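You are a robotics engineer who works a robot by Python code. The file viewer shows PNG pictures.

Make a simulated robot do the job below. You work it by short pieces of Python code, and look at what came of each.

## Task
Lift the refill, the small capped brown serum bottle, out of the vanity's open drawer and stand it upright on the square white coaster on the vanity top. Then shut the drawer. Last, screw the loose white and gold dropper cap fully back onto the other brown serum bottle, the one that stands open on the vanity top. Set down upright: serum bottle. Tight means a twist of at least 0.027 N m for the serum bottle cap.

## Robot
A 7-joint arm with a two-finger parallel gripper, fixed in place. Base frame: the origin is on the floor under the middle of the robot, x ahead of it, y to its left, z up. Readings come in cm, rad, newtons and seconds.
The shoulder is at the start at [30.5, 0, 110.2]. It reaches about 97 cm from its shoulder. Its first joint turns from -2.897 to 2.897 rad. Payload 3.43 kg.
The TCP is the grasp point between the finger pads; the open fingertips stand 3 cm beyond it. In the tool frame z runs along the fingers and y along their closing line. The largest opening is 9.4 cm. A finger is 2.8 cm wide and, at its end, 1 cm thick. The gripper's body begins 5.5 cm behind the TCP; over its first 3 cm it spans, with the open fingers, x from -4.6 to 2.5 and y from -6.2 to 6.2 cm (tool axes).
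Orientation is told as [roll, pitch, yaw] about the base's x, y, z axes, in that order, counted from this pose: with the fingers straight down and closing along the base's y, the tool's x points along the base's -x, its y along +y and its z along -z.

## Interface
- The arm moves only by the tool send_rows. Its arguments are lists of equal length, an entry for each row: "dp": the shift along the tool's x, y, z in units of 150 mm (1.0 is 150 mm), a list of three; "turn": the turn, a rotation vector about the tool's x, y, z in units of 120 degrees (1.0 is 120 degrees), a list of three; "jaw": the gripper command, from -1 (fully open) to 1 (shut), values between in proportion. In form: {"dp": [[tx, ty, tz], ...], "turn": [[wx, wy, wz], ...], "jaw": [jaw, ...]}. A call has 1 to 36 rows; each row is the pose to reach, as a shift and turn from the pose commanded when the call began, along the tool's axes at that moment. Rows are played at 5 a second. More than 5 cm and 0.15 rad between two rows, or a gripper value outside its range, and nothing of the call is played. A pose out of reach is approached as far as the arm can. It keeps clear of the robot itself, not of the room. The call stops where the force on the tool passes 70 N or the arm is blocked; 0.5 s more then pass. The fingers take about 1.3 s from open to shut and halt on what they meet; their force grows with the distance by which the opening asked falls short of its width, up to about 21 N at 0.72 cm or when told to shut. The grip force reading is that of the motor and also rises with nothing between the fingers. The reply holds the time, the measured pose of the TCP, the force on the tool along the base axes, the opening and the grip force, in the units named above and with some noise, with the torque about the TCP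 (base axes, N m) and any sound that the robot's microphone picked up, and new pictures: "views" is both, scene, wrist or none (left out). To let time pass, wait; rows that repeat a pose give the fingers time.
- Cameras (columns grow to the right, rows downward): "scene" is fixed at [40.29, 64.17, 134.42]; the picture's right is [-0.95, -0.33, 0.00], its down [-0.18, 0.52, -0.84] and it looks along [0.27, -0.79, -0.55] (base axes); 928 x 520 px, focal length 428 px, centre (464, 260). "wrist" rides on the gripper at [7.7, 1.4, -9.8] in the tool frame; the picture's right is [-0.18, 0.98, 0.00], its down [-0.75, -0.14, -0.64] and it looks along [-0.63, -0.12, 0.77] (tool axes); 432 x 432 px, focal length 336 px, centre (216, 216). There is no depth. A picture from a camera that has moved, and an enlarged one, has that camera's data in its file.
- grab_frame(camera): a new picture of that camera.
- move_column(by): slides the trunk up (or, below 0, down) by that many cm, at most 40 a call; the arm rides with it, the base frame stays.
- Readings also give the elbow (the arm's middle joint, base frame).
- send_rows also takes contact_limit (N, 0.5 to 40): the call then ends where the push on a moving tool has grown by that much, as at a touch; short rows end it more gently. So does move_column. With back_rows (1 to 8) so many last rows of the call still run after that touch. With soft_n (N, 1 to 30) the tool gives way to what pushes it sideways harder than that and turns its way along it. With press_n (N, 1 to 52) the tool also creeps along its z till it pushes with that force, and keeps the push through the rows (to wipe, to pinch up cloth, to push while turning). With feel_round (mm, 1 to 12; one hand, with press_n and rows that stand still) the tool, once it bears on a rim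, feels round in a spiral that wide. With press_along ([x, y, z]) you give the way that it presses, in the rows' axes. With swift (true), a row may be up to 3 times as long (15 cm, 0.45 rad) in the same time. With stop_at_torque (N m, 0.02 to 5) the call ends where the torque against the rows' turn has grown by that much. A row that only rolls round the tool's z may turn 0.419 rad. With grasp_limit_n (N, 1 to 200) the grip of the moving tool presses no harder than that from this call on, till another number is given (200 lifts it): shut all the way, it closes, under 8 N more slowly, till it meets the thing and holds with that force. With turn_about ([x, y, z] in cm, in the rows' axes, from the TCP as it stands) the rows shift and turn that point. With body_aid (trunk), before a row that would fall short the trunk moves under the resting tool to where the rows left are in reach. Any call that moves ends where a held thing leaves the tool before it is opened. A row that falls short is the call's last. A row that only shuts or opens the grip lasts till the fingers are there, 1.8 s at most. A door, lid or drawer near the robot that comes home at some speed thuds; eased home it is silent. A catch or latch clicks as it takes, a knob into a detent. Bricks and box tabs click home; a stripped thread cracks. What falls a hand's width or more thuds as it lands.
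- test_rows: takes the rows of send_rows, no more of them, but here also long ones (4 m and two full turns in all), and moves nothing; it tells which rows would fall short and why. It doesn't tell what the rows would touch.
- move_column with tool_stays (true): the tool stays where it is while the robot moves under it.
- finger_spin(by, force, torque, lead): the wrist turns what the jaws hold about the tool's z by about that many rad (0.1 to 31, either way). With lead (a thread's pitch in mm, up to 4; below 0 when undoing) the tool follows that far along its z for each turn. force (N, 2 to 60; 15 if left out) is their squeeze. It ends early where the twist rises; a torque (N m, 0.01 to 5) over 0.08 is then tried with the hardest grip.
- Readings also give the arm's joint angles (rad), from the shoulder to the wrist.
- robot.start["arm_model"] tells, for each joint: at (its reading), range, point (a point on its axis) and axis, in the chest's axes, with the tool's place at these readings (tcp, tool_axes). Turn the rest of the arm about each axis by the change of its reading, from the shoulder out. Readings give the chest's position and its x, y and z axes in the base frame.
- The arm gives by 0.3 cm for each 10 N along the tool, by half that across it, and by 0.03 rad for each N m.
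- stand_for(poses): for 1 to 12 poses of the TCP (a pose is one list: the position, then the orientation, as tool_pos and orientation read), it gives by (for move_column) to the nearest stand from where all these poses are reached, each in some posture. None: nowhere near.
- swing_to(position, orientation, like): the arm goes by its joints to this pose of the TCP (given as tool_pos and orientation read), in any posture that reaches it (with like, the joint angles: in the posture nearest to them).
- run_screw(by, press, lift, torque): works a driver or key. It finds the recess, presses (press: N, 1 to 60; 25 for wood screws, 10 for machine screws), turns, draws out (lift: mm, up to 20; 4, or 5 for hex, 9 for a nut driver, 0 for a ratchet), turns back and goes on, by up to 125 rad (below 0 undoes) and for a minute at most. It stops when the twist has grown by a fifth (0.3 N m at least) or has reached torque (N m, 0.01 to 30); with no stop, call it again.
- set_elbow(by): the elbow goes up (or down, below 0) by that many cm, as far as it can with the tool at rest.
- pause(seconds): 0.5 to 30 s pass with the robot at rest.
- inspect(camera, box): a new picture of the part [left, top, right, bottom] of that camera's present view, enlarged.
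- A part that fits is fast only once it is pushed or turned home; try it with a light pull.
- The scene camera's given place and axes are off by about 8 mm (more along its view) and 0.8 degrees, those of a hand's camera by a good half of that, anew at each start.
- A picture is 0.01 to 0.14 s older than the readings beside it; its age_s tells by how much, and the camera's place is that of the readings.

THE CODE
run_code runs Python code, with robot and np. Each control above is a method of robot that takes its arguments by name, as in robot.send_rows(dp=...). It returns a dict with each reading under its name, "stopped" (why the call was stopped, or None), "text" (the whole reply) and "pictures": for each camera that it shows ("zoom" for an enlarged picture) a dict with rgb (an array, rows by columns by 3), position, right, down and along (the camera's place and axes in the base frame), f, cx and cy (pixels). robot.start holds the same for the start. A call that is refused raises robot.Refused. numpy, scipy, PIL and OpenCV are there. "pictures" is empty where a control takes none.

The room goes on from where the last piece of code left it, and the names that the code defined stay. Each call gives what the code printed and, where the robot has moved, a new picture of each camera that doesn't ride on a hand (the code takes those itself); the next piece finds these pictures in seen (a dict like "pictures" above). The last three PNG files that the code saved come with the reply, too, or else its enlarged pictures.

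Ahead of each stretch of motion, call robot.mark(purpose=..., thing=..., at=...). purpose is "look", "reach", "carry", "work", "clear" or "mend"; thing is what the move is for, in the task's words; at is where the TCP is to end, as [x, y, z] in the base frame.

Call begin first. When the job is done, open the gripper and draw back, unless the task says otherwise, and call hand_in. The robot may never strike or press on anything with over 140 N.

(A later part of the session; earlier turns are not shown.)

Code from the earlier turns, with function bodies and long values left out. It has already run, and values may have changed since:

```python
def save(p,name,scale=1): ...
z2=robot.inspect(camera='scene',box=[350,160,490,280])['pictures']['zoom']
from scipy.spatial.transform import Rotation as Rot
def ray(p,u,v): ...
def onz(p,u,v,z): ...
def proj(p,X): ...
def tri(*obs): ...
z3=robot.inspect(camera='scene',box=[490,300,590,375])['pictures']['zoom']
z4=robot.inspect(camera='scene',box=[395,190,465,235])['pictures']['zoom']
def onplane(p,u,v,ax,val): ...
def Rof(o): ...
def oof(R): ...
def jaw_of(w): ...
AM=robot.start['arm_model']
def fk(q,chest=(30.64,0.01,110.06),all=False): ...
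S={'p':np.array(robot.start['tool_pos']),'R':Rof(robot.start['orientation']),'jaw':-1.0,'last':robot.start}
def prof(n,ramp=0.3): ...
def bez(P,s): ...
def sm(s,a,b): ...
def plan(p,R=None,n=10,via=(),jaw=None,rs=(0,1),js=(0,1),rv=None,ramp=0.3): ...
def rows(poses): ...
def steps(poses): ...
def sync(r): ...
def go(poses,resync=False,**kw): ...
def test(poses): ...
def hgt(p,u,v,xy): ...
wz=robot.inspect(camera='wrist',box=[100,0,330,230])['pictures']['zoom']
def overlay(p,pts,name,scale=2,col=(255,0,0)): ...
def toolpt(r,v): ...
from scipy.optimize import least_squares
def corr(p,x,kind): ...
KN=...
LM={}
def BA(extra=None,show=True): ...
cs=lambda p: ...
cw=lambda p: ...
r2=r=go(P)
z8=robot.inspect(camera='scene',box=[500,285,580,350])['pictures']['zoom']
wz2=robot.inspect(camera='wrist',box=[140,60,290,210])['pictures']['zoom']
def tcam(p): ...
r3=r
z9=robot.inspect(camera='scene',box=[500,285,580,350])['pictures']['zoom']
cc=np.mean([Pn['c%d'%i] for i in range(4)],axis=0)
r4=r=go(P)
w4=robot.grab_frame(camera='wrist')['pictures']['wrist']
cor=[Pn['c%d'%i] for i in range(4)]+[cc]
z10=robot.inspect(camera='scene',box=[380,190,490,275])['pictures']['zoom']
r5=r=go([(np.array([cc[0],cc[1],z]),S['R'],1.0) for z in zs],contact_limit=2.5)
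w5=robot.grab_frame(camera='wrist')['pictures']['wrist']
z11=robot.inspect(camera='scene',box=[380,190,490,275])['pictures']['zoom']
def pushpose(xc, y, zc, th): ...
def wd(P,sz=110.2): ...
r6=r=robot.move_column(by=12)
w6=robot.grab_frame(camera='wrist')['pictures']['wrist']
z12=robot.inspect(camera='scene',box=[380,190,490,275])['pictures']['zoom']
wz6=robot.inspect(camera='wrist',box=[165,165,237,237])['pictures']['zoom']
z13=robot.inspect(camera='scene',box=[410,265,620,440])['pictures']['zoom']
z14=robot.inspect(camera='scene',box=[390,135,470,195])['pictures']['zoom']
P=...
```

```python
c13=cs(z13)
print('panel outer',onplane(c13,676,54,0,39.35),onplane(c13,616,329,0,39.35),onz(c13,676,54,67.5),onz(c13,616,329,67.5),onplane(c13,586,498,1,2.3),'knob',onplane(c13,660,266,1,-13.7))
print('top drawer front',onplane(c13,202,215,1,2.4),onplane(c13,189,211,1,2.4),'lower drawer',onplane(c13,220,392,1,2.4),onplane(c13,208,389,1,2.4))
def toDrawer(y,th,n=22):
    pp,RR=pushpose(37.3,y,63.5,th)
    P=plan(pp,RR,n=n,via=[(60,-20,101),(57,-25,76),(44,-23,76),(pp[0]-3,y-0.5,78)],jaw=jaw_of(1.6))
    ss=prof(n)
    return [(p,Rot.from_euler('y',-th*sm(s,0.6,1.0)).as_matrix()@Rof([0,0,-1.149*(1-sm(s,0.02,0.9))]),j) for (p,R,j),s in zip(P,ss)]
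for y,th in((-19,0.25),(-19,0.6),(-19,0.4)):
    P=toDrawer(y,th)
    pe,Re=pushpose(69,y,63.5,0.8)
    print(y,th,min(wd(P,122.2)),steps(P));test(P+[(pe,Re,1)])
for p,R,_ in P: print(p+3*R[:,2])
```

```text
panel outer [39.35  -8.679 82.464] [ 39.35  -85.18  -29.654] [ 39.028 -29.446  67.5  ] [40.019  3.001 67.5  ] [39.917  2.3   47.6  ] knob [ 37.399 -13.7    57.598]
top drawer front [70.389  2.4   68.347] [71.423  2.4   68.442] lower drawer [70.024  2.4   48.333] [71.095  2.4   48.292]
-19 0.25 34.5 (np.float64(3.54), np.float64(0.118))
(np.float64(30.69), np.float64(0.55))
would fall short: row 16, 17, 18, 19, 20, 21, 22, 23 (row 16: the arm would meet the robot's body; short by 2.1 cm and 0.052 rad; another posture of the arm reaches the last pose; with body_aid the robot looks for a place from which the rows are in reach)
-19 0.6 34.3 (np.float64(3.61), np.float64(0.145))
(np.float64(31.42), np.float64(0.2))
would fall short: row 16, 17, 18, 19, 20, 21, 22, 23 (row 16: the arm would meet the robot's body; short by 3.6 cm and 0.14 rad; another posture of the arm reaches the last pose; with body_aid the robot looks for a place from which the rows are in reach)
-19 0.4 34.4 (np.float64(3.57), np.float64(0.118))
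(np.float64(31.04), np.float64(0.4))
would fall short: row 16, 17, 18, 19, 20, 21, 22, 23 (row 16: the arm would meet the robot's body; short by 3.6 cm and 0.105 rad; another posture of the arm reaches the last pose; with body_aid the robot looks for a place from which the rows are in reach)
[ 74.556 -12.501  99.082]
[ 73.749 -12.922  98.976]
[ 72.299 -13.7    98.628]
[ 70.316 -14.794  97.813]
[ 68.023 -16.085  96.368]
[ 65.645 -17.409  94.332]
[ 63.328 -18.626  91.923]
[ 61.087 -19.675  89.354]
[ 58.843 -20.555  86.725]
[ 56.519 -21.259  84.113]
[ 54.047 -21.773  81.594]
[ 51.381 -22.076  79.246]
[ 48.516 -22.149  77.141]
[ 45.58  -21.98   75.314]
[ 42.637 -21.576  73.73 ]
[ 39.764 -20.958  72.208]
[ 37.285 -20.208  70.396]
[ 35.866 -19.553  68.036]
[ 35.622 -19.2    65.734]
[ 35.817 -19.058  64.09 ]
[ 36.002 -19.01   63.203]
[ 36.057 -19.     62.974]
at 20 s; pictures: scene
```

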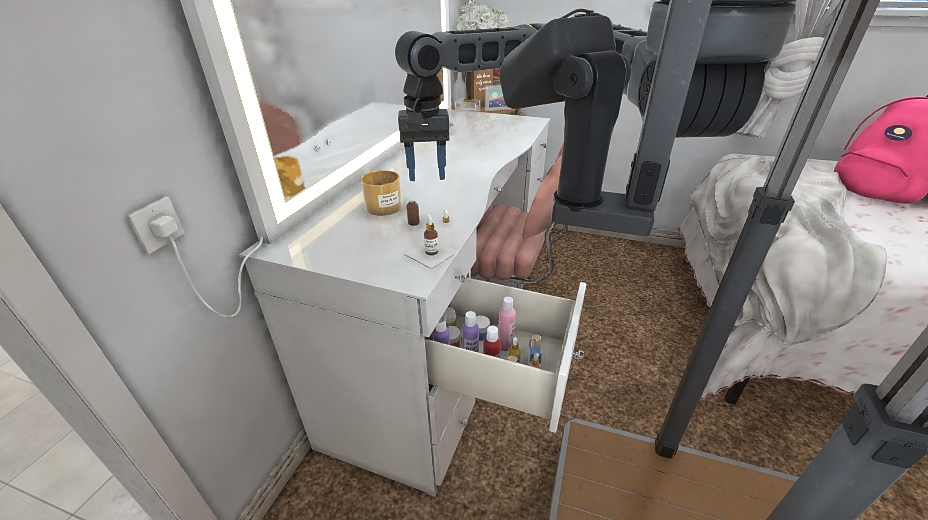

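```python
def toDrawer(y,th,n=22,yv=(-20,-25,-23),zc=63.5,yaw=0):
    pp,RR=pushpose(37.6,y,zc,th)
    P=plan(pp,RR,n=n,via=[(60,yv[0],101),(57,yv[1],76),(44,yv[2],75),(pp[0]-2,y,78)],jaw=jaw_of(1.6))
    ss=prof(n)
    return [(p,Rot.from_euler('y',-th*sm(s,0.6,1.0)).as_matrix()@Rof([0,0,yaw+(-1.149-yaw)*(1-sm(s,0.02,0.9))]),j) for (p,R,j),s in zip(P,ss)]
for y,yv in((-25,(-20,-26,-26)),(-19,(-20,-25,-23)),(-13.7,(-16,-18,-16)),(-8,(-13,-13,-10))):
  for th in (0,0.15):
    P=toDrawer(y,th,yv=yv)
    Q=[(*pushpose(x,y,63.5,t),1) for x,t in((45,th+0.1),(55,0.45),(63,0.7),(70,0.75))]
    print(y,th,min(wd(P,122.2)),robot.test_rows(**rows(P+Q))['text'][:190])
```

```text
-25 0 37.5 would fall short: row 18, 19, 20, 21, 22, 23 (row 18: the arm would meet the robot's body; short by 1.8 cm and 0.0 rad; another posture of the arm reaches the last pose; with body_aid the ro
-25 0.15 37.5 would fall short: row 17, 18, 19, 20, 21, 22, 23 (row 17: the arm would meet the robot's body; short by 1.0 cm and 0.017 rad; another posture of the arm reaches the last pose; with body_aid 
-19 0 35.2 would fall short: row 17, 18, 19, 20, 21, 22, 23, 24 (row 17: the arm would meet the robot's body; short by 0.4 cm and 0.0 rad; another posture of the arm reaches the last pose; with body_ai
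-19 0.15 34.8 would fall short: row 17, 18, 19, 20, 21, 22, 23, 24 (row 17: the arm would meet the robot's body; short by 3.0 cm and 0.035 rad; another posture of the arm reaches the last pose; with body_
-13.7 0 32.1 would fall short: row 17, 18, 19, 20, 21, 22, 23, 24, 25 (row 17: the arm would meet the robot's body; short by 2.7 cm and 0.035 rad; another posture of the arm reaches the last pose; with b
-13.7 0.15 31.6 would fall short: row 16, 17, 18, 19, 20, 21, 22, 23, 24, 25 (row 16: the arm would meet the robot's body; short by 1.0 cm and 0.017 rad; another posture of the arm reaches the last pose; wi
-8 0 29.9 would fall short: row 16, 17, 18, 19, 20, 21, 22, 23, 24, 25, 26 (row 16: the arm would meet the robot's body; short by 1.8 cm and 0.035 rad; another posture of the arm reaches the last pose
-8 0.15 29.4 would fall short: row 15, 16, 17, 18, 19, 20, 21, 22, 23, 24, 25, 26 (row 15: joint 3, 4 at its end (1 is at the shoulder); short by 2.3 cm and 0.052 rad; another posture of the arm reaches
at 20 s; pictures: scene
```

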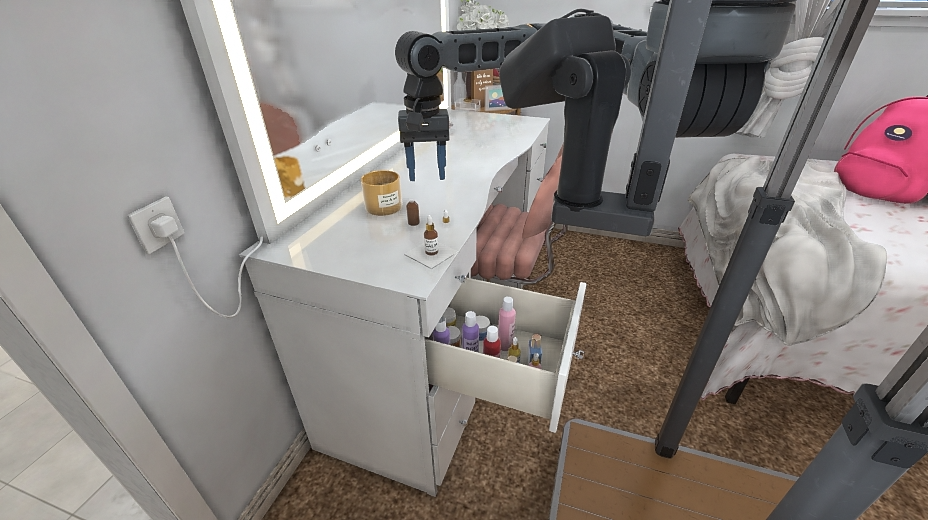

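```python
RNG=np.array(AM['range'])
def ik(p,R,q0,chest,ex=None):
    def f(q):
        P_,R_,pts=fk(q,chest,True)
        res=list(P_-p)+list(30*Rot.from_matrix(R_.T@R).as_rotvec())+list(0.05*(q-q0))
        if ex is not None: res.append(0.2*(pts[3][0]-ex))
        return res
    return least_squares(f,np.clip(q0,RNG[:,0]+.01,RNG[:,1]-.01),bounds=(RNG[:,0],RNG[:,1])).x
qn=np.array(r6['joint angles']);ch=r6['chest position']
print(fk(qn,ch,True)[0],fk(qn,ch,True)[2][3])
s1=robot.grab_frame(camera='scene')['pictures']['scene']
for th in (0.3,0.6):
  for ex in (18,24,30):
    pp,RR=pushpose(36.3,-19,71,th)
    qg=ik(pp,RR,qn,ch,ex);P_,R_,pts=fk(qg,ch,True)
    print(th,ex,qg,'err',P_-pp,'elbow',pts[3],'wrist',pts[5])
    if ex==24:
        for s in np.linspace(0,1,11):
            P_,R_,pts=fk(qn+(qg-qn)*s,ch,True);print('   ',P_+3*R_[:,2],R_[:,2],pts[3])
```

```text
[ 74.626 -12.489 102.453] [ 48.012 -36.669 122.307]
0.3 18 [ 2.652  1.352 -2.566  2.399  0.609 -0.885  0.079] err [ 0.778 -0.685  0.178] elbow [ -2.473 -20.191 110.283] wrist [ 29.206 -20.001  93.335]
0.3 24 [ 2.611  1.368 -2.566  2.397  0.61  -0.876  0.119] err [ 1.053 -0.898  0.267] elbow [ -1.776 -21.631 110.892] wrist [ 29.611 -20.313  93.46 ]
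    [ 74.636 -12.492  99.453] [ 0.003 -0.001 -1.   ] [ 48.012 -36.669 122.307]
    [ 72.04  -18.046  95.232] [ 0.018 -0.026 -1.   ] [ 42.776 -38.717 121.093]
    [ 68.418 -22.806  91.198] [ 0.028 -0.046 -0.999] [ 37.266 -39.99  119.883]
    [ 64.007 -26.531  87.39 ] [ 0.036 -0.058 -0.998] [ 31.603 -40.445 118.681]
    [ 59.092 -29.054  83.847] [ 0.046 -0.062 -0.997] [ 25.913 -40.063 117.492]
    [ 53.988 -30.289  80.612] [ 0.059 -0.058 -0.997] [ 20.325 -38.843 116.322]
    [ 49.017 -30.232  77.732] [ 0.08  -0.047 -0.996] [ 14.97  -36.807 115.174]
    [ 44.487 -28.967  75.26 ] [ 0.11  -0.031 -0.993] [  9.971 -33.996 114.054]
    [ 40.671 -26.652  73.25 ] [ 0.152 -0.012 -0.988] [  5.446 -30.473 112.964]
    [ 37.789 -23.516  71.761] [ 0.206  0.007 -0.979] [  1.499 -26.319 111.909]
    [ 35.992 -19.837  70.848] [ 0.272  0.02  -0.962] [ -1.776 -21.631 110.892]
0.3 30 [ 2.569  1.383 -2.566  2.395  0.612 -0.867  0.16 ] err [ 1.357 -1.108  0.37 ] elbow [ -0.991 -23.068 111.507] wrist [ 30.059 -20.621  93.6  ]
0.6 18 [ 2.862  1.335 -2.566  2.278  0.933 -0.542 -0.427] err [ 0.954 -1.565  0.316] elbow [ -5.73  -12.788 109.633] wrist [ 23.262 -21.295  90.195]
0.6 24 [ 2.862  1.332 -2.566  2.277  0.93  -0.544 -0.425] err [ 1.021 -1.556  0.25 ] elbow [ -5.693 -12.777 109.517] wrist [ 23.336 -21.284  90.134]
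    [ 74.636 -12.492  99.453] [ 0.003 -0.001 -1.   ] [ 48.012 -36.669 122.307]
    [ 71.897 -18.295  95.116] [ 0.02   0.021 -1.   ] [ 41.801 -39.008 120.949]
    [ 68.052 -23.246  90.933] [ 0.044  0.044 -0.998] [ 35.253 -40.258 119.594]
    [ 63.37  -27.072  86.963] [ 0.076  0.066 -0.995] [ 28.568 -40.368 118.249]
    [ 58.189 -29.589  83.268] [ 0.116  0.087 -0.989] [ 21.949 -39.324 116.919]
    [ 52.886 -30.722  79.912] [ 0.166  0.105 -0.981] [ 15.603 -37.151 115.608]
    [ 47.839 -30.509  76.959] [ 0.226  0.116 -0.967] [  9.73  -33.913 114.323]
    [ 43.401 -29.096  74.476] [ 0.296  0.119 -0.948] [  4.515 -29.709 113.067]
    [ 39.858 -26.729  72.525] [ 0.375  0.109 -0.921] [  0.121 -24.673 111.844]
    [ 37.41  -23.726  71.167] [ 0.459  0.082 -0.884] [ -3.316 -18.968 110.66 ]
    [ 36.149 -20.449  70.452] [ 0.546  0.036 -0.837] [ -5.693 -12.777 109.517]
0.6 30 [ 2.862  1.329 -2.566  2.276  0.927 -0.547 -0.423] err [ 1.089 -1.548  0.183] elbow [ -5.655 -12.766 109.398] wrist [ 23.413 -21.273  90.072]
at 20 s; pictures: none, as the robot has not moved
```

```python
def Rdir(d,yaw):
    d=np.array(d,float);d/=np.linalg.norm(d);z=np.array([0,0,-1.]);ax=np.cross(z,d);a=np.arccos(np.clip(z@d,-1,1))
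    return Rot.from_rotvec(ax/(np.linalg.norm(ax)+1e-12)*a).as_matrix()@Rof([0,0,yaw])
def tippose(t,d,yaw):
    R=Rdir(d,yaw);return np.array(t,float)-3*R[:,2],R
def toDrawer(y,a,b,n=22,zc=63.0,yaw=0,x0=35.8):
    pp,RR=tippose([x0,y,zc],[a,b,-1],yaw)
    P=plan(pp,RR,n=n,via=[(60,-18,101),(55,y-3,80),(44,y-3,76),(pp[0]-2,pp[1],78)],jaw=jaw_of(0.6))
    return [(p,Rdir([a*sm(s,0.6,1.0),b*sm(s,0.1,0.8),-1],yaw+(-1.149-yaw)*(1-sm(s,0.02,0.9))),j) for (p,R,j),s in zip(P,prof(n))]
for y in(-19,-22):
  for a,b in ((0,0.3),(0.15,0.4),(0.2,0.6),(0.3,0.8),(0.5,1.0)):
    P=toDrawer(y,a,b)
    Q=[(*tippose([35.8+s*33,y,63],[a+(0.95-a)*s,b*(1-s),-1],0),1) for s in (0.1,0.2,0.4,0.6,0.8,1)]
    print(y,a,b,min(wd(P,122.2)),steps(P),robot.test_rows(**rows(P+Q))['text'][:150])
```

```text
-19 0 0.3 36.4 (np.float64(3.45), np.float64(0.124)) would fall short: row 18, 19, 20, 21, 22, 23, 24, 25 (row 18: the arm would meet the robot's body; short by 2.4 cm and 0.0 rad; another posture of the
-19 0.15 0.4 36.8 (np.float64(3.47), np.float64(0.128)) would fall short: row 17, 18, 19, 20, 21, 22, 23, 24, 25, 26 (row 17: the arm would meet the robot's body; short by 1.9 cm and 0.035 rad; another post
-19 0.2 0.6 37.5 (np.float64(3.49), np.float64(0.137)) would fall short: row 17, 18, 19, 20, 21, 22, 23, 24, 25, 26, 27, 28 (row 17: the arm would meet the robot's body; short by 1.1 cm and 0.017 rad; anot
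-19 0.3 0.8 38.0 (np.float64(3.51), np.float64(0.149)) would fall short: row 17, 18, 19, 20, 21, 22, 23, 24, 25, 26, 27, 28 (row 17: the arm would meet the robot's body; short by 2.2 cm and 0.052 rad; anot
-19 0.5 1.0 38.3 (np.float64(3.53), np.float64(0.16)) would fall short: row 17, 18, 19, 20, 21, 22, 23, 24, 25, 26, 27, 28 (row 17: the arm would meet the robot's body; short by 3.4 cm and 0.087 rad; anot
-22 0 0.3 37.3 (np.float64(3.49), np.float64(0.124)) would fall short: row 18, 19, 20, 21, 22, 23, 24 (row 18: the arm would meet the robot's body; short by 0.6 cm and 0.0 rad; another posture of the arm
-22 0.15 0.4 37.6 (np.float64(3.51), np.float64(0.128)) would fall short: row 17, 18, 19, 20, 21, 22, 23, 24, 25 (row 17: the arm would meet the robot's body; short by 0.7 cm and 0.017 rad; another posture 
-22 0.2 0.6 38.1 (np.float64(3.53), np.float64(0.137)) would fall short: row 18, 19, 20, 21, 22, 23, 24, 25, 26 (row 18: the arm would meet the robot's body; short by 2.8 cm and 0.035 rad; another posture 
-22 0.3 0.8 38.5 (np.float64(3.55), np.float64(0.149)) would fall short: row 17, 18, 19, 20, 21, 22, 23, 24, 25, 26, 27 (row 17: the arm would meet the robot's body; short by 0.7 cm and 0.017 rad; another 
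-22 0.5 1.0 38.8 (np.float64(3.58), np.float64(0.16)) would fall short: row 17, 18, 19, 20, 21, 22, 23, 24, 25, 27 (row 17: the arm would meet the robot's body; short by 3.3 cm and 0.087 rad; another post
at 20 s; pictures: scene
```

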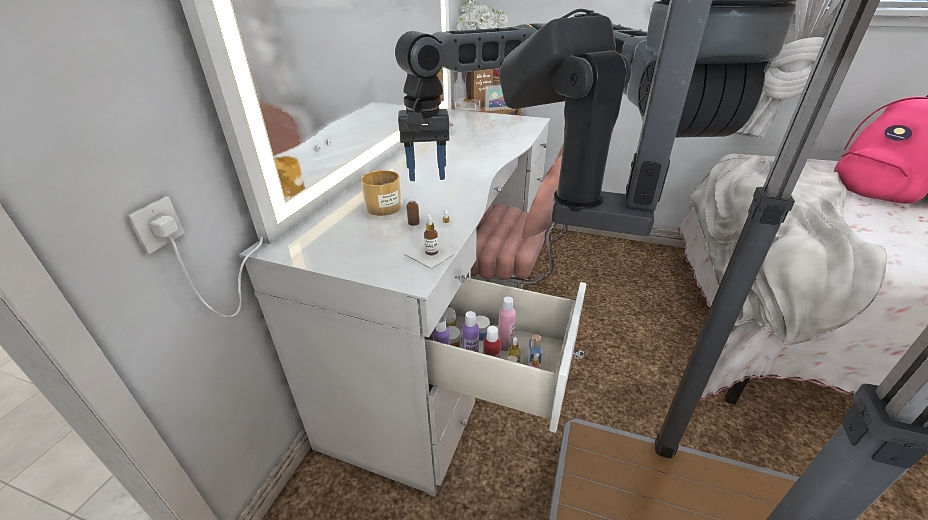

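```python
def pushpose2(xp,y,zc,th):
    # finger's front face touches a panel face at x=xp (top edge z=67.6)
    return pushpose(xp-max(0,np.tan(-th))*(67.6-zc),y,zc,th)
def toDrawer(y,th,n=21,zc=64.3):
    pp,RR=pushpose2(38.0,y,zc,th)
    P=plan(pp,RR,n=n,via=[(60,-18,101),(53,y-3,79),(42,y-2,77),(pp[0]-0.5,y,78)],jaw=jaw_of(1.6))
    return [(p,Rot.from_euler('y',-th*sm(s,0.1,0.8)).as_matrix()@Rof([0,0,-1.149*(1-sm(s,0.02,0.9))]),j) for (p,R,j),s in zip(P,prof(n))]
for y in(-16,-19,-22):
  for th in (-0.1,-0.2,-0.3):
    P=toDrawer(y,th)
    Q=[(*pushpose2(38+s*32,y,64.3,th+(0.7-th)*sm(s,0.05,0.9)),1) for s in np.linspace(0.1,1,10)]
    print(y,th,min(wd(P,122.2)),steps(P),[round((p-20.5*R[:,2])[0]) for p,R,_ in Q],robot.test_rows(**rows(P+Q))['text'][:150])
```

```text
-16 -0.1 32.7 (np.float64(3.45), np.float64(0.124)) [42, 44, 45, 45, 45, 45, 46, 48, 51, 54] would fall short: row 17, 18, 19, 20, 21, 22 (row 17: the arm would meet the robot's body; short by 1.4 cm and 0.0 rad; another posture of the arm rea
-16 -0.2 33.8 (np.float64(3.45), np.float64(0.127)) [44, 46, 46, 46, 46, 46, 47, 48, 51, 54] would fall short: row 18, 19, 20, 21 (row 18: the arm would meet the robot's body; short by 1.8 cm and 0.0 rad; another posture of the arm reaches the
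-16 -0.3 35.1 (np.float64(3.45), np.float64(0.13)) [46, 47, 48, 48, 47, 47, 47, 48, 51, 54] would fall short: row 19, 20, 21 (row 19: the arm would meet the robot's body; short by 0.9 cm and 0.0 rad; another posture of the arm reaches the las
-19 -0.1 34.3 (np.float64(3.48), np.float64(0.124)) [42, 44, 45, 45, 45, 45, 46, 48, 51, 54] would fall short: row 18, 19, 20, 21, 22 (row 18: the arm would meet the robot's body; short by 2.4 cm and 0.0 rad; another posture of the arm reaches
-19 -0.2 35.4 (np.float64(3.47), np.float64(0.127)) [44, 46, 46, 46, 46, 46, 47, 48, 51, 54] would fall short: row 19, 20, 21 (row 19: the arm would meet the robot's body; short by 1.4 cm and 0.0 rad; another posture of the arm reaches the las
-19 -0.3 36.5 (np.float64(3.47), np.float64(0.13)) [46, 47, 48, 48, 47, 47, 47, 48, 51, 54] every row is in reach
-22 -0.1 35.7 (np.float64(3.51), np.float64(0.124)) [42, 44, 45, 45, 45, 45, 46, 48, 51, 54] would fall short: row 18, 19, 20, 21 (row 18: the arm would meet the robot's body; short by 0.5 cm and 0.0 rad; another posture of the arm reaches the
-22 -0.2 36.6 (np.float64(3.51), np.float64(0.127)) [44, 46, 46, 46, 46, 46, 47, 48, 51, 54] every row is in reach
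-22 -0.3 37.3 (np.float64(3.51), np.float64(0.13)) [46, 47, 48, 48, 47, 47, 47, 48, 51, 54] every row is in reach
at 20 s; pictures: scene
```

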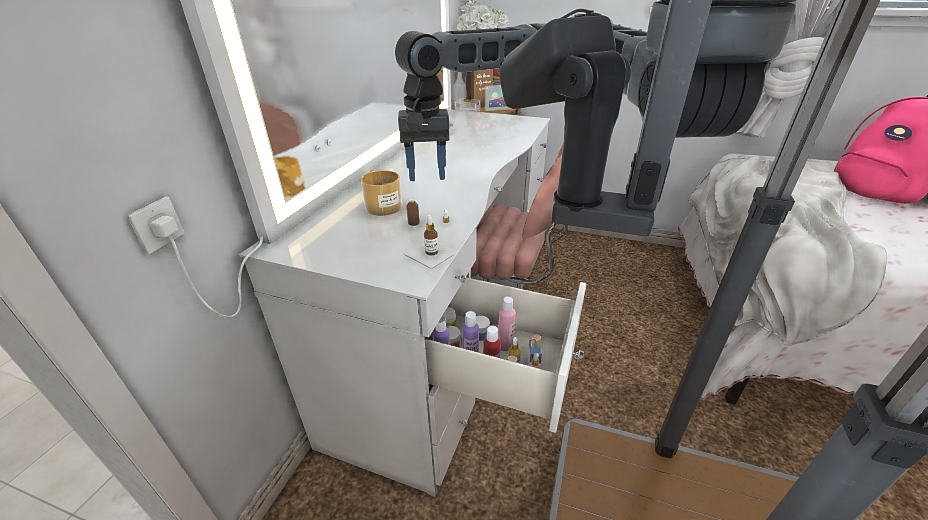

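```python
def toDrawer(y,th,n=22,zc=64.3):
    pp,RR=pushpose2(38.0,y,zc,th)
    P=plan(pp,RR,n=n,via=[(60,-18,101),(53,y-2,79),(41,y-1,79),(pp[0]-0.3,y,79)],jaw=jaw_of(1.6))
    return [(p,Rot.from_euler('y',-th*sm(s,0.1,0.8)).as_matrix()@Rof([0,0,-1.149*(1-sm(s,0.02,0.9))]),j) for (p,R,j),s in zip(P,prof(n))]
P=toDrawer(-22,-0.25)
E=np.array([p+R@np.array([-1.4,0,3]) for p,R,_ in P]);print(E[-10:])
t=robot.test_rows(**rows(P))['text'];print(t)
dmin=min(np.hypot(*( (a+(b-a)*s)[[0,2]]-[39.25,67.7])) for a,b in zip(E[:-1],E[1:]) for s in np.linspace(0,1,10));print(dmin)
if t.startswith('every') and dmin>1.6:
    robot.mark(purpose='reach',thing='drawer',at=[float(v) for v in P[-1][0]])
    r7=r=go(P)
    w7=robot.grab_frame(camera='wrist')['pictures']['wrist'];save(w7,'w7.png',2)
    z15=robot.inspect(camera='scene',box=[410,235,650,440])['pictures']['zoom'];save(z15,'z15.png')
```

```text
[[ 49.088 -22.314  79.961]
 [ 46.358 -22.523  77.969]
 [ 43.565 -22.578  76.062]
 [ 40.861 -22.471  74.08 ]
 [ 38.713 -22.258  71.74 ]
 [ 37.614 -22.095  69.162]
 [ 37.263 -22.025  66.935]
 [ 37.196 -22.004  65.363]
 [ 37.201 -22.     64.509]
 [ 37.206 -22.     64.288]]
every row is in reach
1.8447109318278392
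time: 24.5
tool_pos: [36.52, -22.26, 67.57]
orientation: [-0.005, 0.249, 0.0]
ft_force: [0.3, 0.0, -0.1]
torque: [0.03, 0.02, -0.03]
opening: 1.62
grip_force: 0.1
joint angles: [2.066, 1.281, -2.538, 2.166, 0.796, -1.279, 0.457]
elbow: [14.48, -34.24, 107.75]
joints allow a turn about the tool's z of: [0.0, -3.491]
trunk travel left (down, up): [-33.7, 15.3]
chest position: [30.58, 0.01, 122.18]
chest axes: [[1.0, 0.0, -0.001], [0.0, 1.0, 0.0006], [0.001, -0.0006, 1.0]]
at 25 s; pictures: scene, w7.png, z15.png
```

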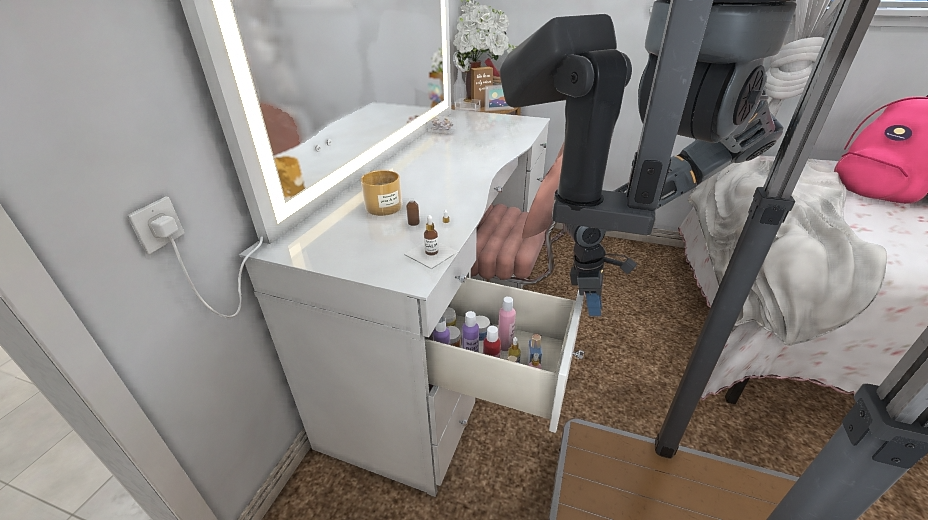

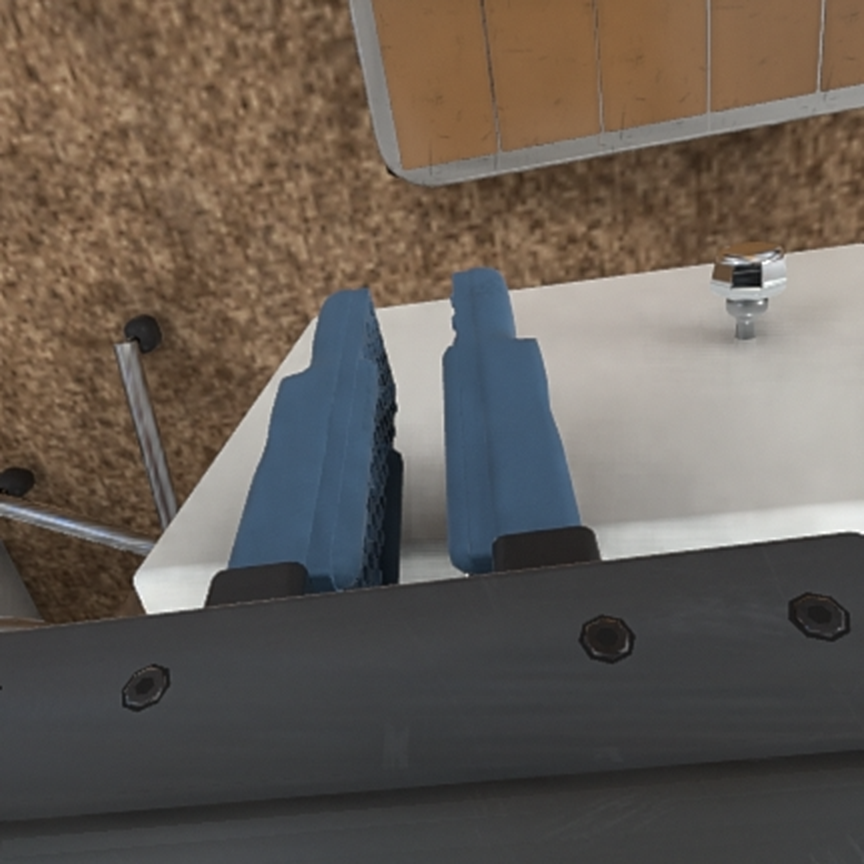

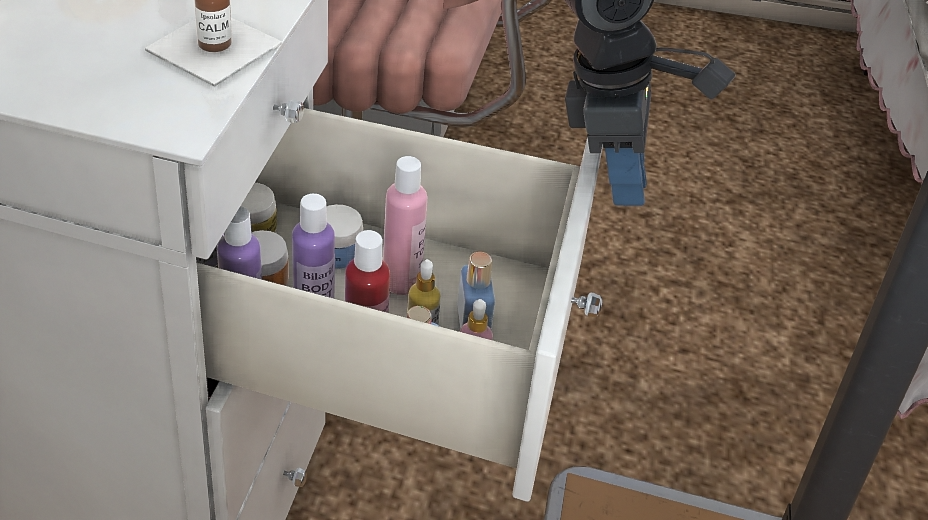

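```python
v=np.array([0.3,0.5,0.55,0.6,0.8,1.05,1.3,1.5]+[1.65]*11+[1.5,1.3,1.0,0.7,0.45])
xs=38+np.cumsum(v)*(67.3-38)/v.sum()
Q=[(*pushpose2(x,-22,64.3,-0.25+1.0*sm((x-38)/29.3,0.03,1.0)),S['jaw']) for x in xs]
t=robot.test_rows(**rows(Q))['text'];print(t,steps(Q))
if t.startswith('every'):
    robot.mark(purpose='work',thing='drawer',at=[float(v) for v in pushpose2(69.5,-22,64.3,0.75)[0]])
    r8=r=go(Q)
    w8=robot.grab_frame(camera='wrist')['pictures']['wrist'];save(w8,'w8.png',2)
    z16=robot.inspect(camera='scene',box=[390,235,570,420])['pictures']['zoom'];save(z16,'z16.png')
```

```text
every row is in reach (np.float64(1.65), np.float64(0.086))
time: 29.6
tool_pos: [64.06, -22.05, 65.74]
orientation: [0.002, -0.752, -0.002]
ft_force: [-0.6, 0.0, -0.2]
torque: [-0.04, -0.06, 0.01]
opening: 1.61
grip_force: 0.3
joint angles: [1.993, 0.998, -2.382, 1.895, 0.162, -0.492, 0.737]
elbow: [19.79, -30.56, 98.26]
joints allow a turn about the tool's z of: [0.349, -4.538]
trunk travel left (down, up): [-33.7, 15.3]
chest position: [30.65, -0.18, 122.14]
chest axes: [[1.0, 0.0, -0.001], [0.0, 1.0, 0.0005], [0.001, -0.0005, 1.0]]
at 30 s; pictures: scene, w8.png, z16.png
```

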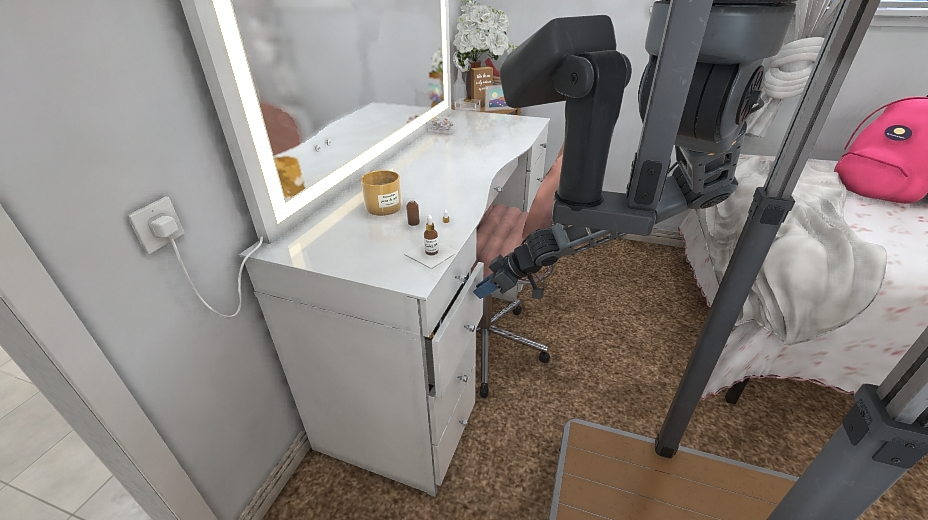

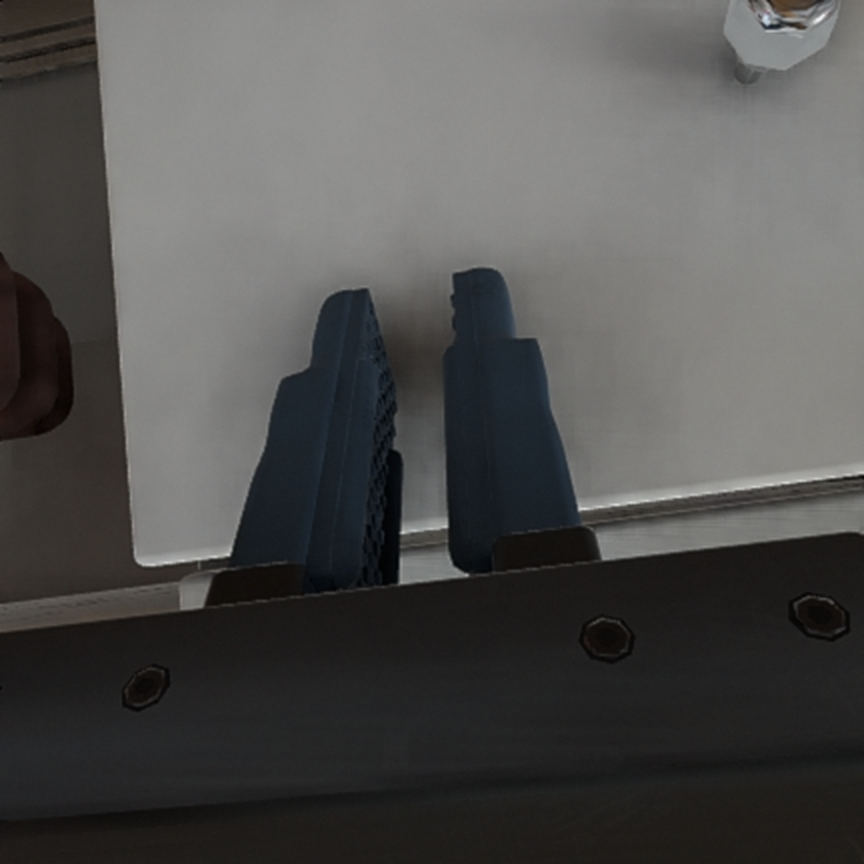

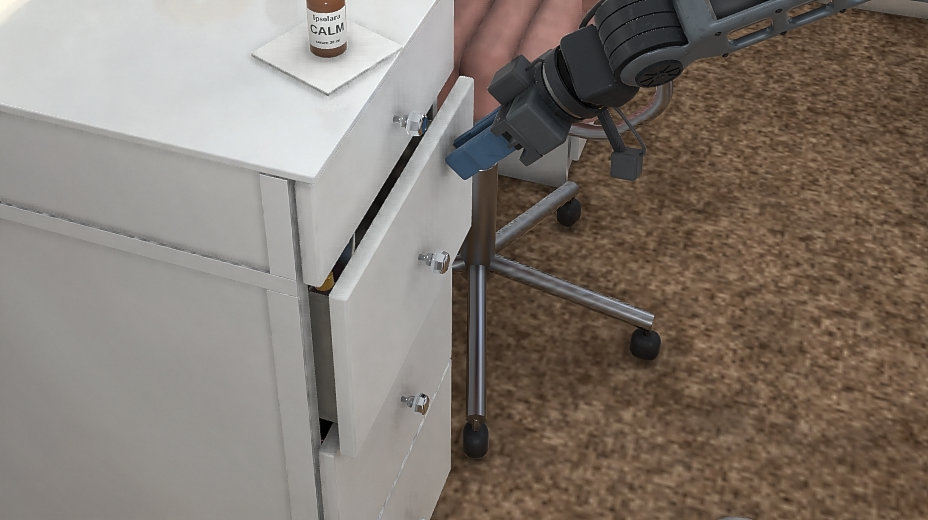

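```python
p0=S['p'].copy();Rp=S['R'].copy()
dx=np.cumsum([0.25,0.35,0.35,0.3,0.25,0.25]+[0.2]*9)
r9=r=go([(p0+np.array([d,0,0]),Rp,S['jaw']) for d in dx],contact_limit=9)
z17=robot.inspect(camera='scene',box=[390,235,570,420])['pictures']['zoom'];save(z17,'z17.png')
z18=robot.inspect(camera='scene',box=[400,315,480,415])['pictures']['zoom'];save(z18,'z18.png')
w9=robot.grab_frame(camera='wrist')['pictures']['wrist'];save(w9,'w9.png',2)
```

```text
time: 32.2
tool_pos: [66.34, -22.15, 65.62]
orientation: [0.002, -0.746, -0.002]
ft_force: [-5.1, -0.1, 0.3]
torque: [0.04, 0.03, -0.07]
opening: 1.63
grip_force: 0.1
joint angles: [1.936, 0.981, -2.342, 1.864, 0.185, -0.508, 0.737]
elbow: [21.92, -30.99, 97.58]
joints allow a turn about the tool's z of: [3.491, -4.712]
trunk travel left (down, up): [-33.8, 15.2]
chest position: [30.66, -0.17, 122.14]
chest axes: [[1.0, 0.0001, -0.001], [-0.0001, 1.0, 0.0005], [0.001, -0.0005, 1.0]]
heard: thud
stopped in row 11: the force on the tool changed by as much as was asked; the commanded pose now lies on the row's line, as far along as the tool got
at 32 s; pictures: scene, z17.png, z18.png, w9.png
```

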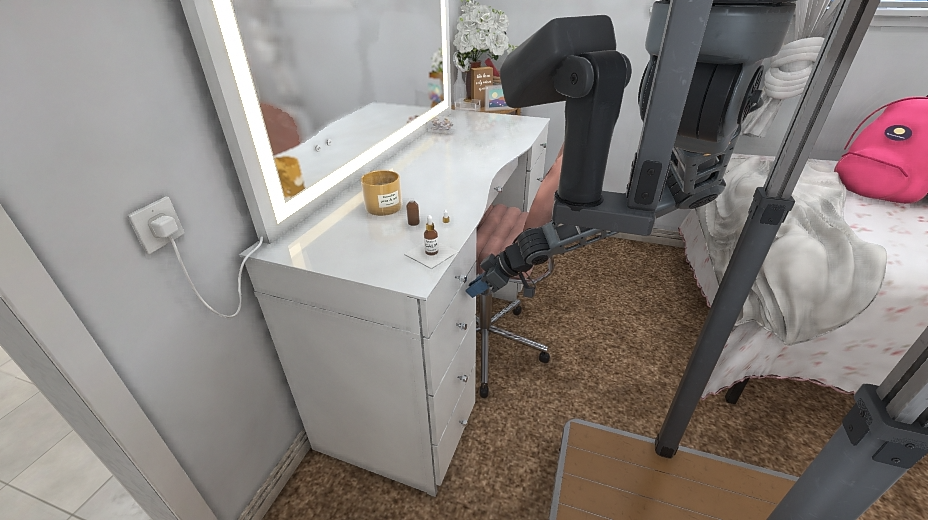

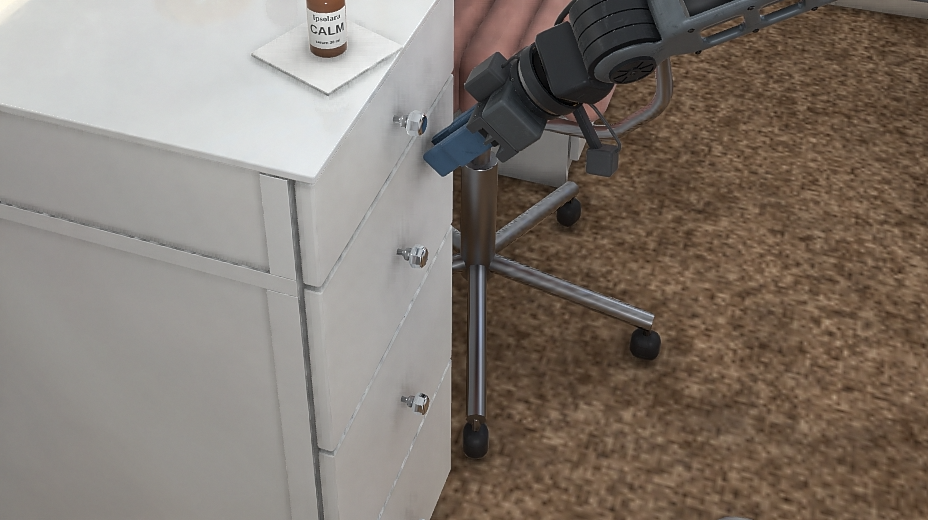

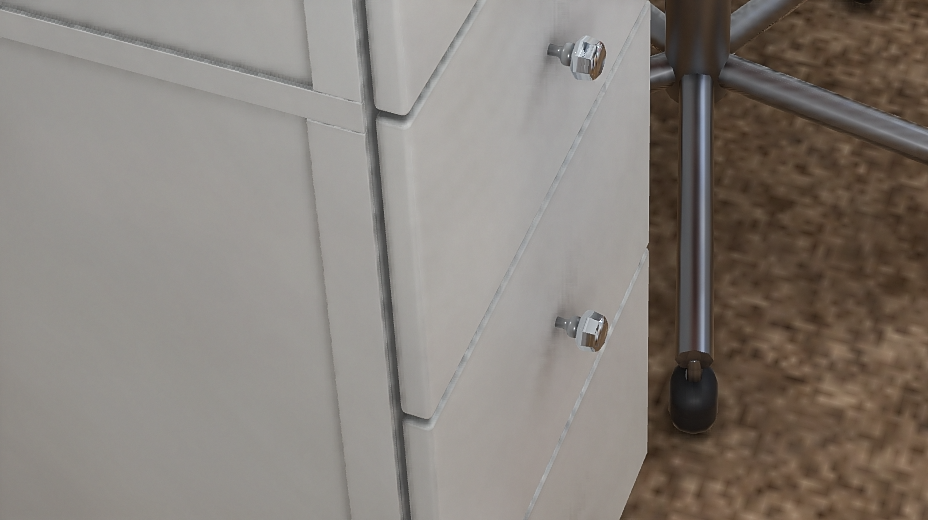

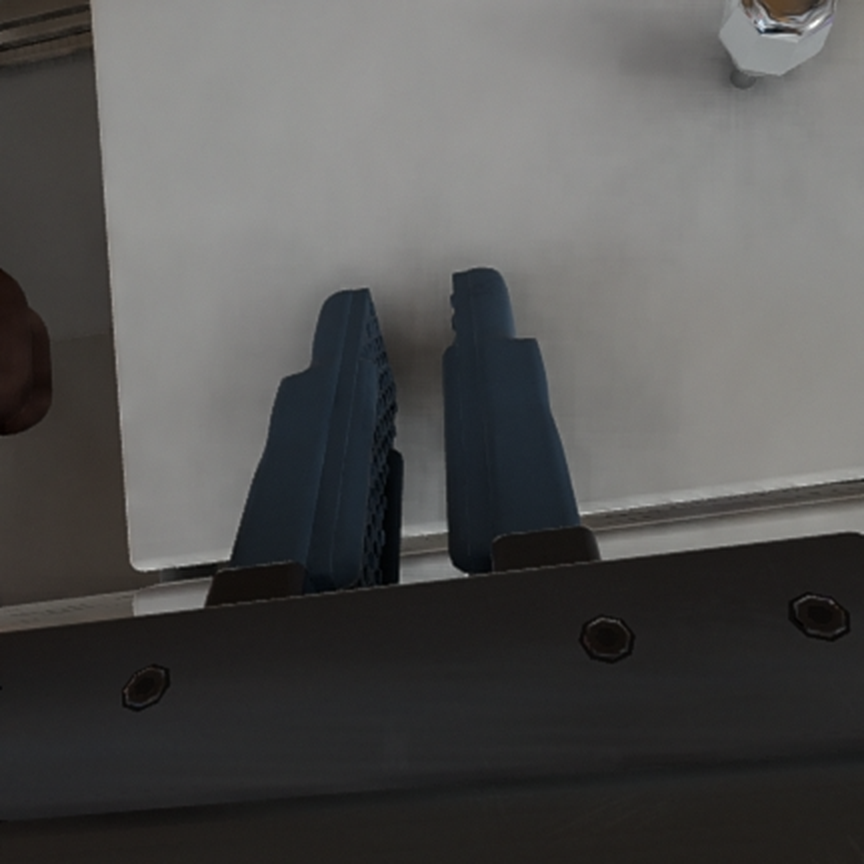

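```python
LM['c0']+=[(w6,'w',571/2,83/2,1.5),(w4,'w',623/2,163/2,2),(w5,'w',642/2,185/2,2)]
LM['c2']+=[(w6,'w',291/2,130/2,1.5),(w4,'w',244/2,222/2,2),(w5,'w',229/2,250/2,2)]
LM['c3']+=[(w6,'w',449/2,242/2,1.5)]
LM['cap']=[(z4,'s',645,231,3),(wz6,'w',419/2,586/2,8)]
LM['rtop2']=[(z12,'s',431,157,2),(w6,'w',427/2,198/2,1.5)]
LM['rtop']=[(z3,'s',460,126,2),(wz,'w',406/2,271/2,4),(wz2,'w',419/2,608/2,8)]
KN+=[(z14,'s',toolpt(r6,[1.3,0,3]),(333+552)/2,(402+391)/2,6),(z10,'s',toolpt(r4,[1.3,0,3]),430,198,4),(z11,'s',toolpt(r5,[1.3,0,3]),436,251,4),(z8,'s',toolpt(r2,[1.3,0,3]),(387+525)/2,(270+300)/2,5),(z9,'s',toolpt(r3,[1.3,0,3]),(417+478)/2,(358+371)/2,5)]
X,Pn=BA()
zt=Pn['corner'][2]
for z in (79.8,80.0,80.2): print(z,'cap base',onz(cs(z4),651,363,z),onz(cw(wz6),431/2,360/2,z),'bottle base',onz(cs(z4),277,378,z))
z19=robot.inspect(camera='scene',box=[385,190,475,260])['pictures']['zoom'];save(z19,'z19.png')
z20=robot.inspect(camera='scene',box=[400,195,430,230])['pictures']['zoom'];save(z20,'z20.png')
print('candle',onz(cs(z2),308,197,80),hgt(cs(z2),292,77,onz(cs(z2),308,197,80)[:2]))
```

```text
cam [-0.048 -0.451 -0.608 -0.015 -0.     0.013  0.123 -0.152 -0.009 -0.006
  0.007  0.   ] cost 16.43323594806816
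[-0.1 -0.8 -0.5 -1.3 -0.   1.2  0.4 -0.4 -0.  -0.8  1.   0.1  0.5 -0.6
 -0.4  0.2  0.2 -0.3  0.  -1.2 -0.2 -1.7  0.4 -1.   0.4  1.2 -0.6  0.6
 -0.1  1.9 -0.2 -0.3 -1.  -0.5  0.2  0.5  0.1 -0.2 -0.8  0.2 -0.3 -0.3
 -0.1 -0.5  0.2  0.2  0.7 -0.2 -0.3 -0.8 -0.8  0.6  0.6  0.3  0.1  0.5
 -0.4 -0.1 -0.6 -0.2 -0.  -0.  -0.4 -0.7  0.8  0.   0.1  0.1  0.2 -0.1
  0.1  0.4  0.5  0.1  0.4  0.7 -0.4 -0.  -0.2 -0.2  0.4 -0.   0.3  0.3
  0.   0.3  1.  -0.7 -0.7  1.1  0.6  0.4  0.7  0.1 -0.1  0.  -0.2  0.1
 -0.2  0.  -0.2  0.1  0.   0.   0. ]
c0 [ 80.637 -10.107  80.266] [0.082 0.092 0.122]
c1 [72.414 -6.684 80.267] [0.088 0.115 0.123]
c2 [ 69.165 -14.898  80.266] [0.059 0.089 0.123]
c3 [ 77.367 -18.378  80.267] [0.093 0.132 0.124]
neck [ 84.477 -24.229  87.237] [0.268 0.468 0.352]
corner [69.709  2.683 79.651] [0.127 0.152 0.284]
knob [ 67.659 -13.798  73.372] [0.174 0.376 0.443]
rtop [ 49.221 -21.602  59.182] [0.072 0.181 0.248]
pink [ 57.168 -18.554  65.853] [0.124 0.164 0.248]
cap [ 76.986 -27.993  83.483] [0.151 0.345 0.265]
rtop2 [ 74.844 -12.813  89.948] [0.082 0.131 0.146]
79.8 cap base [ 77.163 -28.517  79.8  ] [ 77.057 -28.142  79.8  ] bottle base [ 85.092 -25.286  79.8  ]
80.0 cap base [ 77.03  -28.181  80.   ] [ 77.031 -27.994  80.   ] bottle base [ 84.93  -24.962  80.   ]
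80.2 cap base [ 76.896 -27.845  80.2  ] [ 77.005 -27.847  80.2  ] bottle base [ 84.768 -24.637  80.2  ]
candle [ 97.123 -31.588  80.   ] [ 97.15  -31.572  88.394]
at 32 s; pictures: z19.png, z20.png
```

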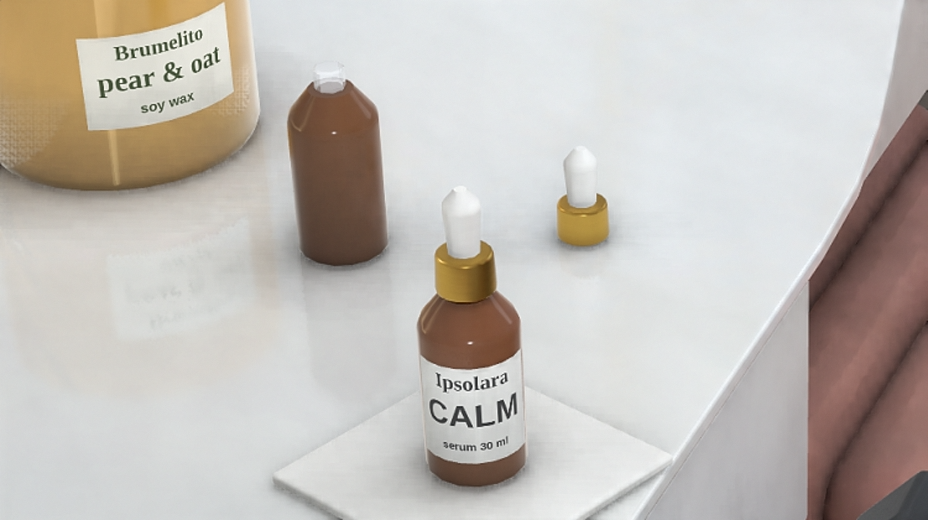

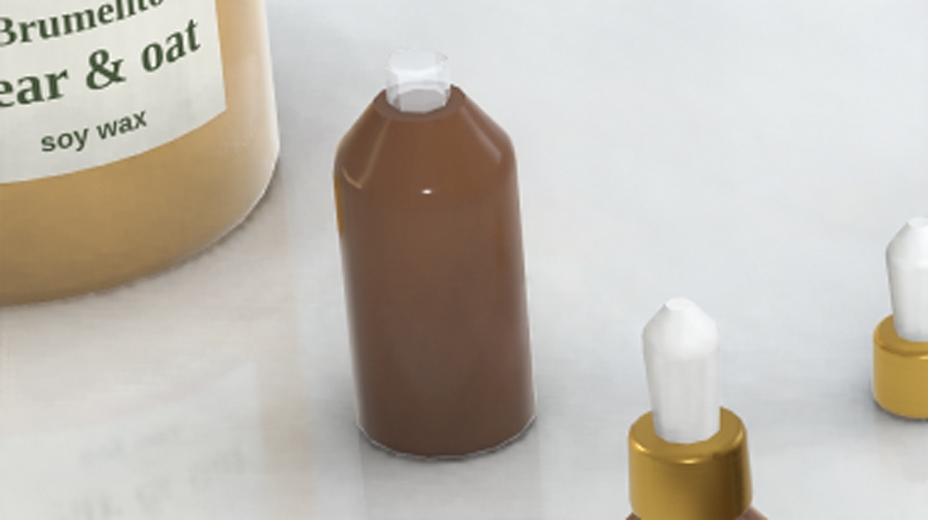

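```python
S['p']=p0+np.array([r9['tool_pos'][0]+0.15-p0[0],0,0]);S['R']=Rp
YAW=np.radians(116)
n=23
P=plan(np.array([77.0,-28.05,88.0]),Rof([0,0,YAW]),n=n,via=[(59,-22.5,70),(58,-26,94),(76,-28,96)],jaw=jaw_of(4.0),js=(0.3,0.9))
ss=prof(n)
P=[(p,Rot.from_euler('y',-0.75*(1-sm(s,0.1,0.95))).as_matrix()@Rof([0,0,YAW*np.interp(s,[0,0.01,0.98,1],[0,0,1,1])]),j) for (p,R,j),s in zip(P,ss)]
HP=np.array([[sx*1.4,sy*3,3] for sx in(-1,1) for sy in(-1,1)]+[[x,sy*6.2,z] for x in(-4.8,2.5) for sy in(-1,1) for z in(-5.5,-11)]+[[10,1.4,-8],[8,4,-8],[8,-1.5,-8]])
for p,R,_ in P:
    W=p+HP@R.T
    print(p,'vanity',round(min(np.hypot(max(0,69-w[0]),max(0,w[2]-80.3)) for w in W),1),'refill',round(min(np.linalg.norm(w-[74.8,-12.8,min(max(w[2],80),90)]) for w in W),1),'knob',round(min(np.linalg.norm(w-Pn['knob']) for w in W),1))
test(P)
```

```text
[ 66.365 -22.009  65.651] vanity 0.0 refill 11.6 knob 2.6
[ 65.91  -22.047  65.972] vanity 0.0 refill 11.8 knob 2.9
[ 65.157 -22.134  66.666] vanity 0.6 refill 12.3 knob 3.6
[ 64.252 -22.289  67.83 ] vanity 1.4 refill 13.0 knob 4.8
[ 63.372 -22.518  69.459] vanity 2.1 refill 13.8 knob 6.3
[ 62.655 -22.812  71.453] vanity 2.6 refill 14.6 knob 7.5
[ 62.18  -23.152  73.652] vanity 2.9 refill 15.4 knob 7.4
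[ 61.967 -23.516  75.907] vanity 2.9 refill 15.3 knob 7.8
[ 62.005 -23.899  78.168] vanity 2.8 refill 15.1 knob 8.6
[ 62.289 -24.299  80.409] vanity 2.5 refill 14.7 knob 9.8
[ 62.822 -24.714  82.601] vanity 2.2 refill 13.7 knob 11.1
[ 63.614 -25.143  84.71 ] vanity 3.1 refill 12.8 knob 12.7
[ 64.68  -25.583  86.692] vanity 4.4 refill 12.2 knob 14.2
[ 66.033 -26.03   88.487] vanity 5.8 refill 11.8 knob 15.8
[ 67.684 -26.478  90.012] vanity 7.2 refill 11.7 knob 17.3
[ 69.624 -26.918  91.146] vanity 7.9 refill 11.8 knob 18.7
[ 71.779 -27.329  91.72 ] vanity 8.3 refill 12.0 knob 19.7
[ 73.873 -27.666  91.564] vanity 8.2 refill 12.0 knob 20.3
[ 75.513 -27.89   90.736] vanity 7.4 refill 11.7 knob 20.4
[ 76.466 -28.001  89.622] vanity 6.3 refill 11.2 knob 20.1
[ 76.862 -28.04   88.681] vanity 5.4 refill 10.7 knob 19.8
[ 76.98  -28.049  88.142] vanity 4.8 refill 10.6 knob 19.5
[ 77.   -28.05  88.  ] vanity 4.7 refill 10.6 knob 19.4
(np.float64(2.29), np.float64(0.143))
every row is in reach
at 32 s; pictures: scene
```

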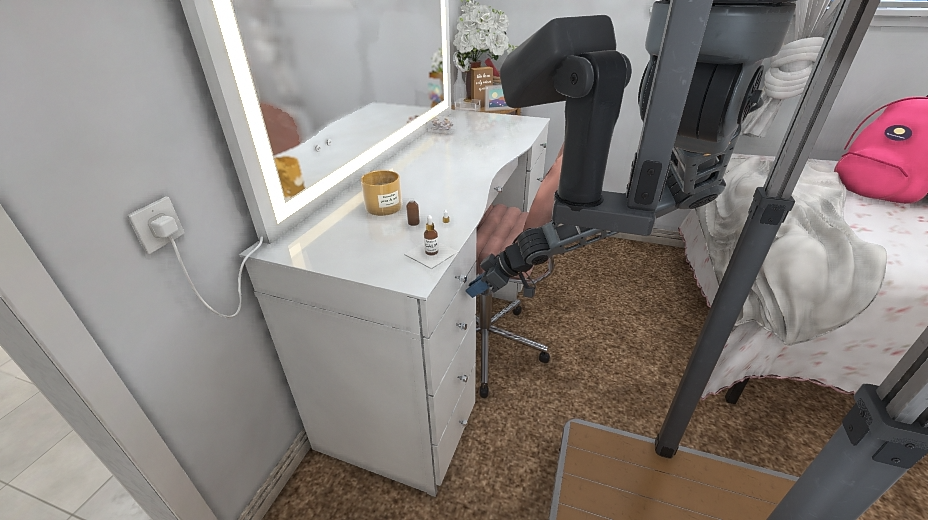

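```python
P=plan(np.array([77.0,-28.05,88.0]),Rof([0,0,YAW]),n=n,via=[(56.5,-22.5,68.5),(57,-26,94),(76,-28,96)],jaw=jaw_of(4.0),js=(0.3,0.9))
P=[(p,Rot.from_euler('y',-0.75*(1-sm(s,0.1,0.95))).as_matrix()@Rof([0,0,YAW*np.interp(s,[0,0.01,0.98,1],[0,0,1,1])]),j) for (p,R,j),s in zip(P,ss)]
t=robot.test_rows(**rows(P))['text'];print(t,steps(P))
if t.startswith('every'):
    robot.mark(purpose='reach',thing='dropper cap',at=[77.0,-28.05,83.3])
    r10=r=go(P)
    w10=robot.grab_frame(camera='wrist')['pictures']['wrist'];overlay(cw(w10),[Pn['cap'],[77,-28,80],[84.85,-24.85,87],Pn['rtop2']],'w10.png',2)
    wz10=robot.inspect(camera='wrist',box=[155,95,263,203])['pictures']['zoom'];save(wz10,'wz10.png',2)
    z21=robot.inspect(camera='scene',box=[395,180,475,235])['pictures']['zoom'];overlay(cs(z21),[toolpt(r,[-1.3,s*(r['opening']/2+.1),3]) for s in(-1,1)],'z21.png',1)
```

```text
every row is in reach (np.float64(2.39), np.float64(0.143))
time: 38.5
tool_pos: [76.78, -28.22, 87.92]
orientation: [-0.001, 0.0, 2.027]
ft_force: [-0.2, -0.7, 0.2]
torque: [-0.01, 0.01, -0.01]
opening: 3.83
grip_force: 0.1
joint angles: [1.295, 1.614, -1.965, 1.714, 1.559, -1.171, -1.613]
elbow: [45.07, -37.68, 122.16]
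joints allow a turn about the tool's z of: [4.538, -1.396]
trunk travel left (down, up): [-33.8, 15.2]
chest position: [30.62, -0.12, 122.05]
chest axes: [[1.0, 0.0001, -0.0015], [-0.0001, 1.0, 0.0007], [0.0015, -0.0007, 1.0]]
at 38 s; pictures: scene, w10.png, wz10.png, z21.png
```

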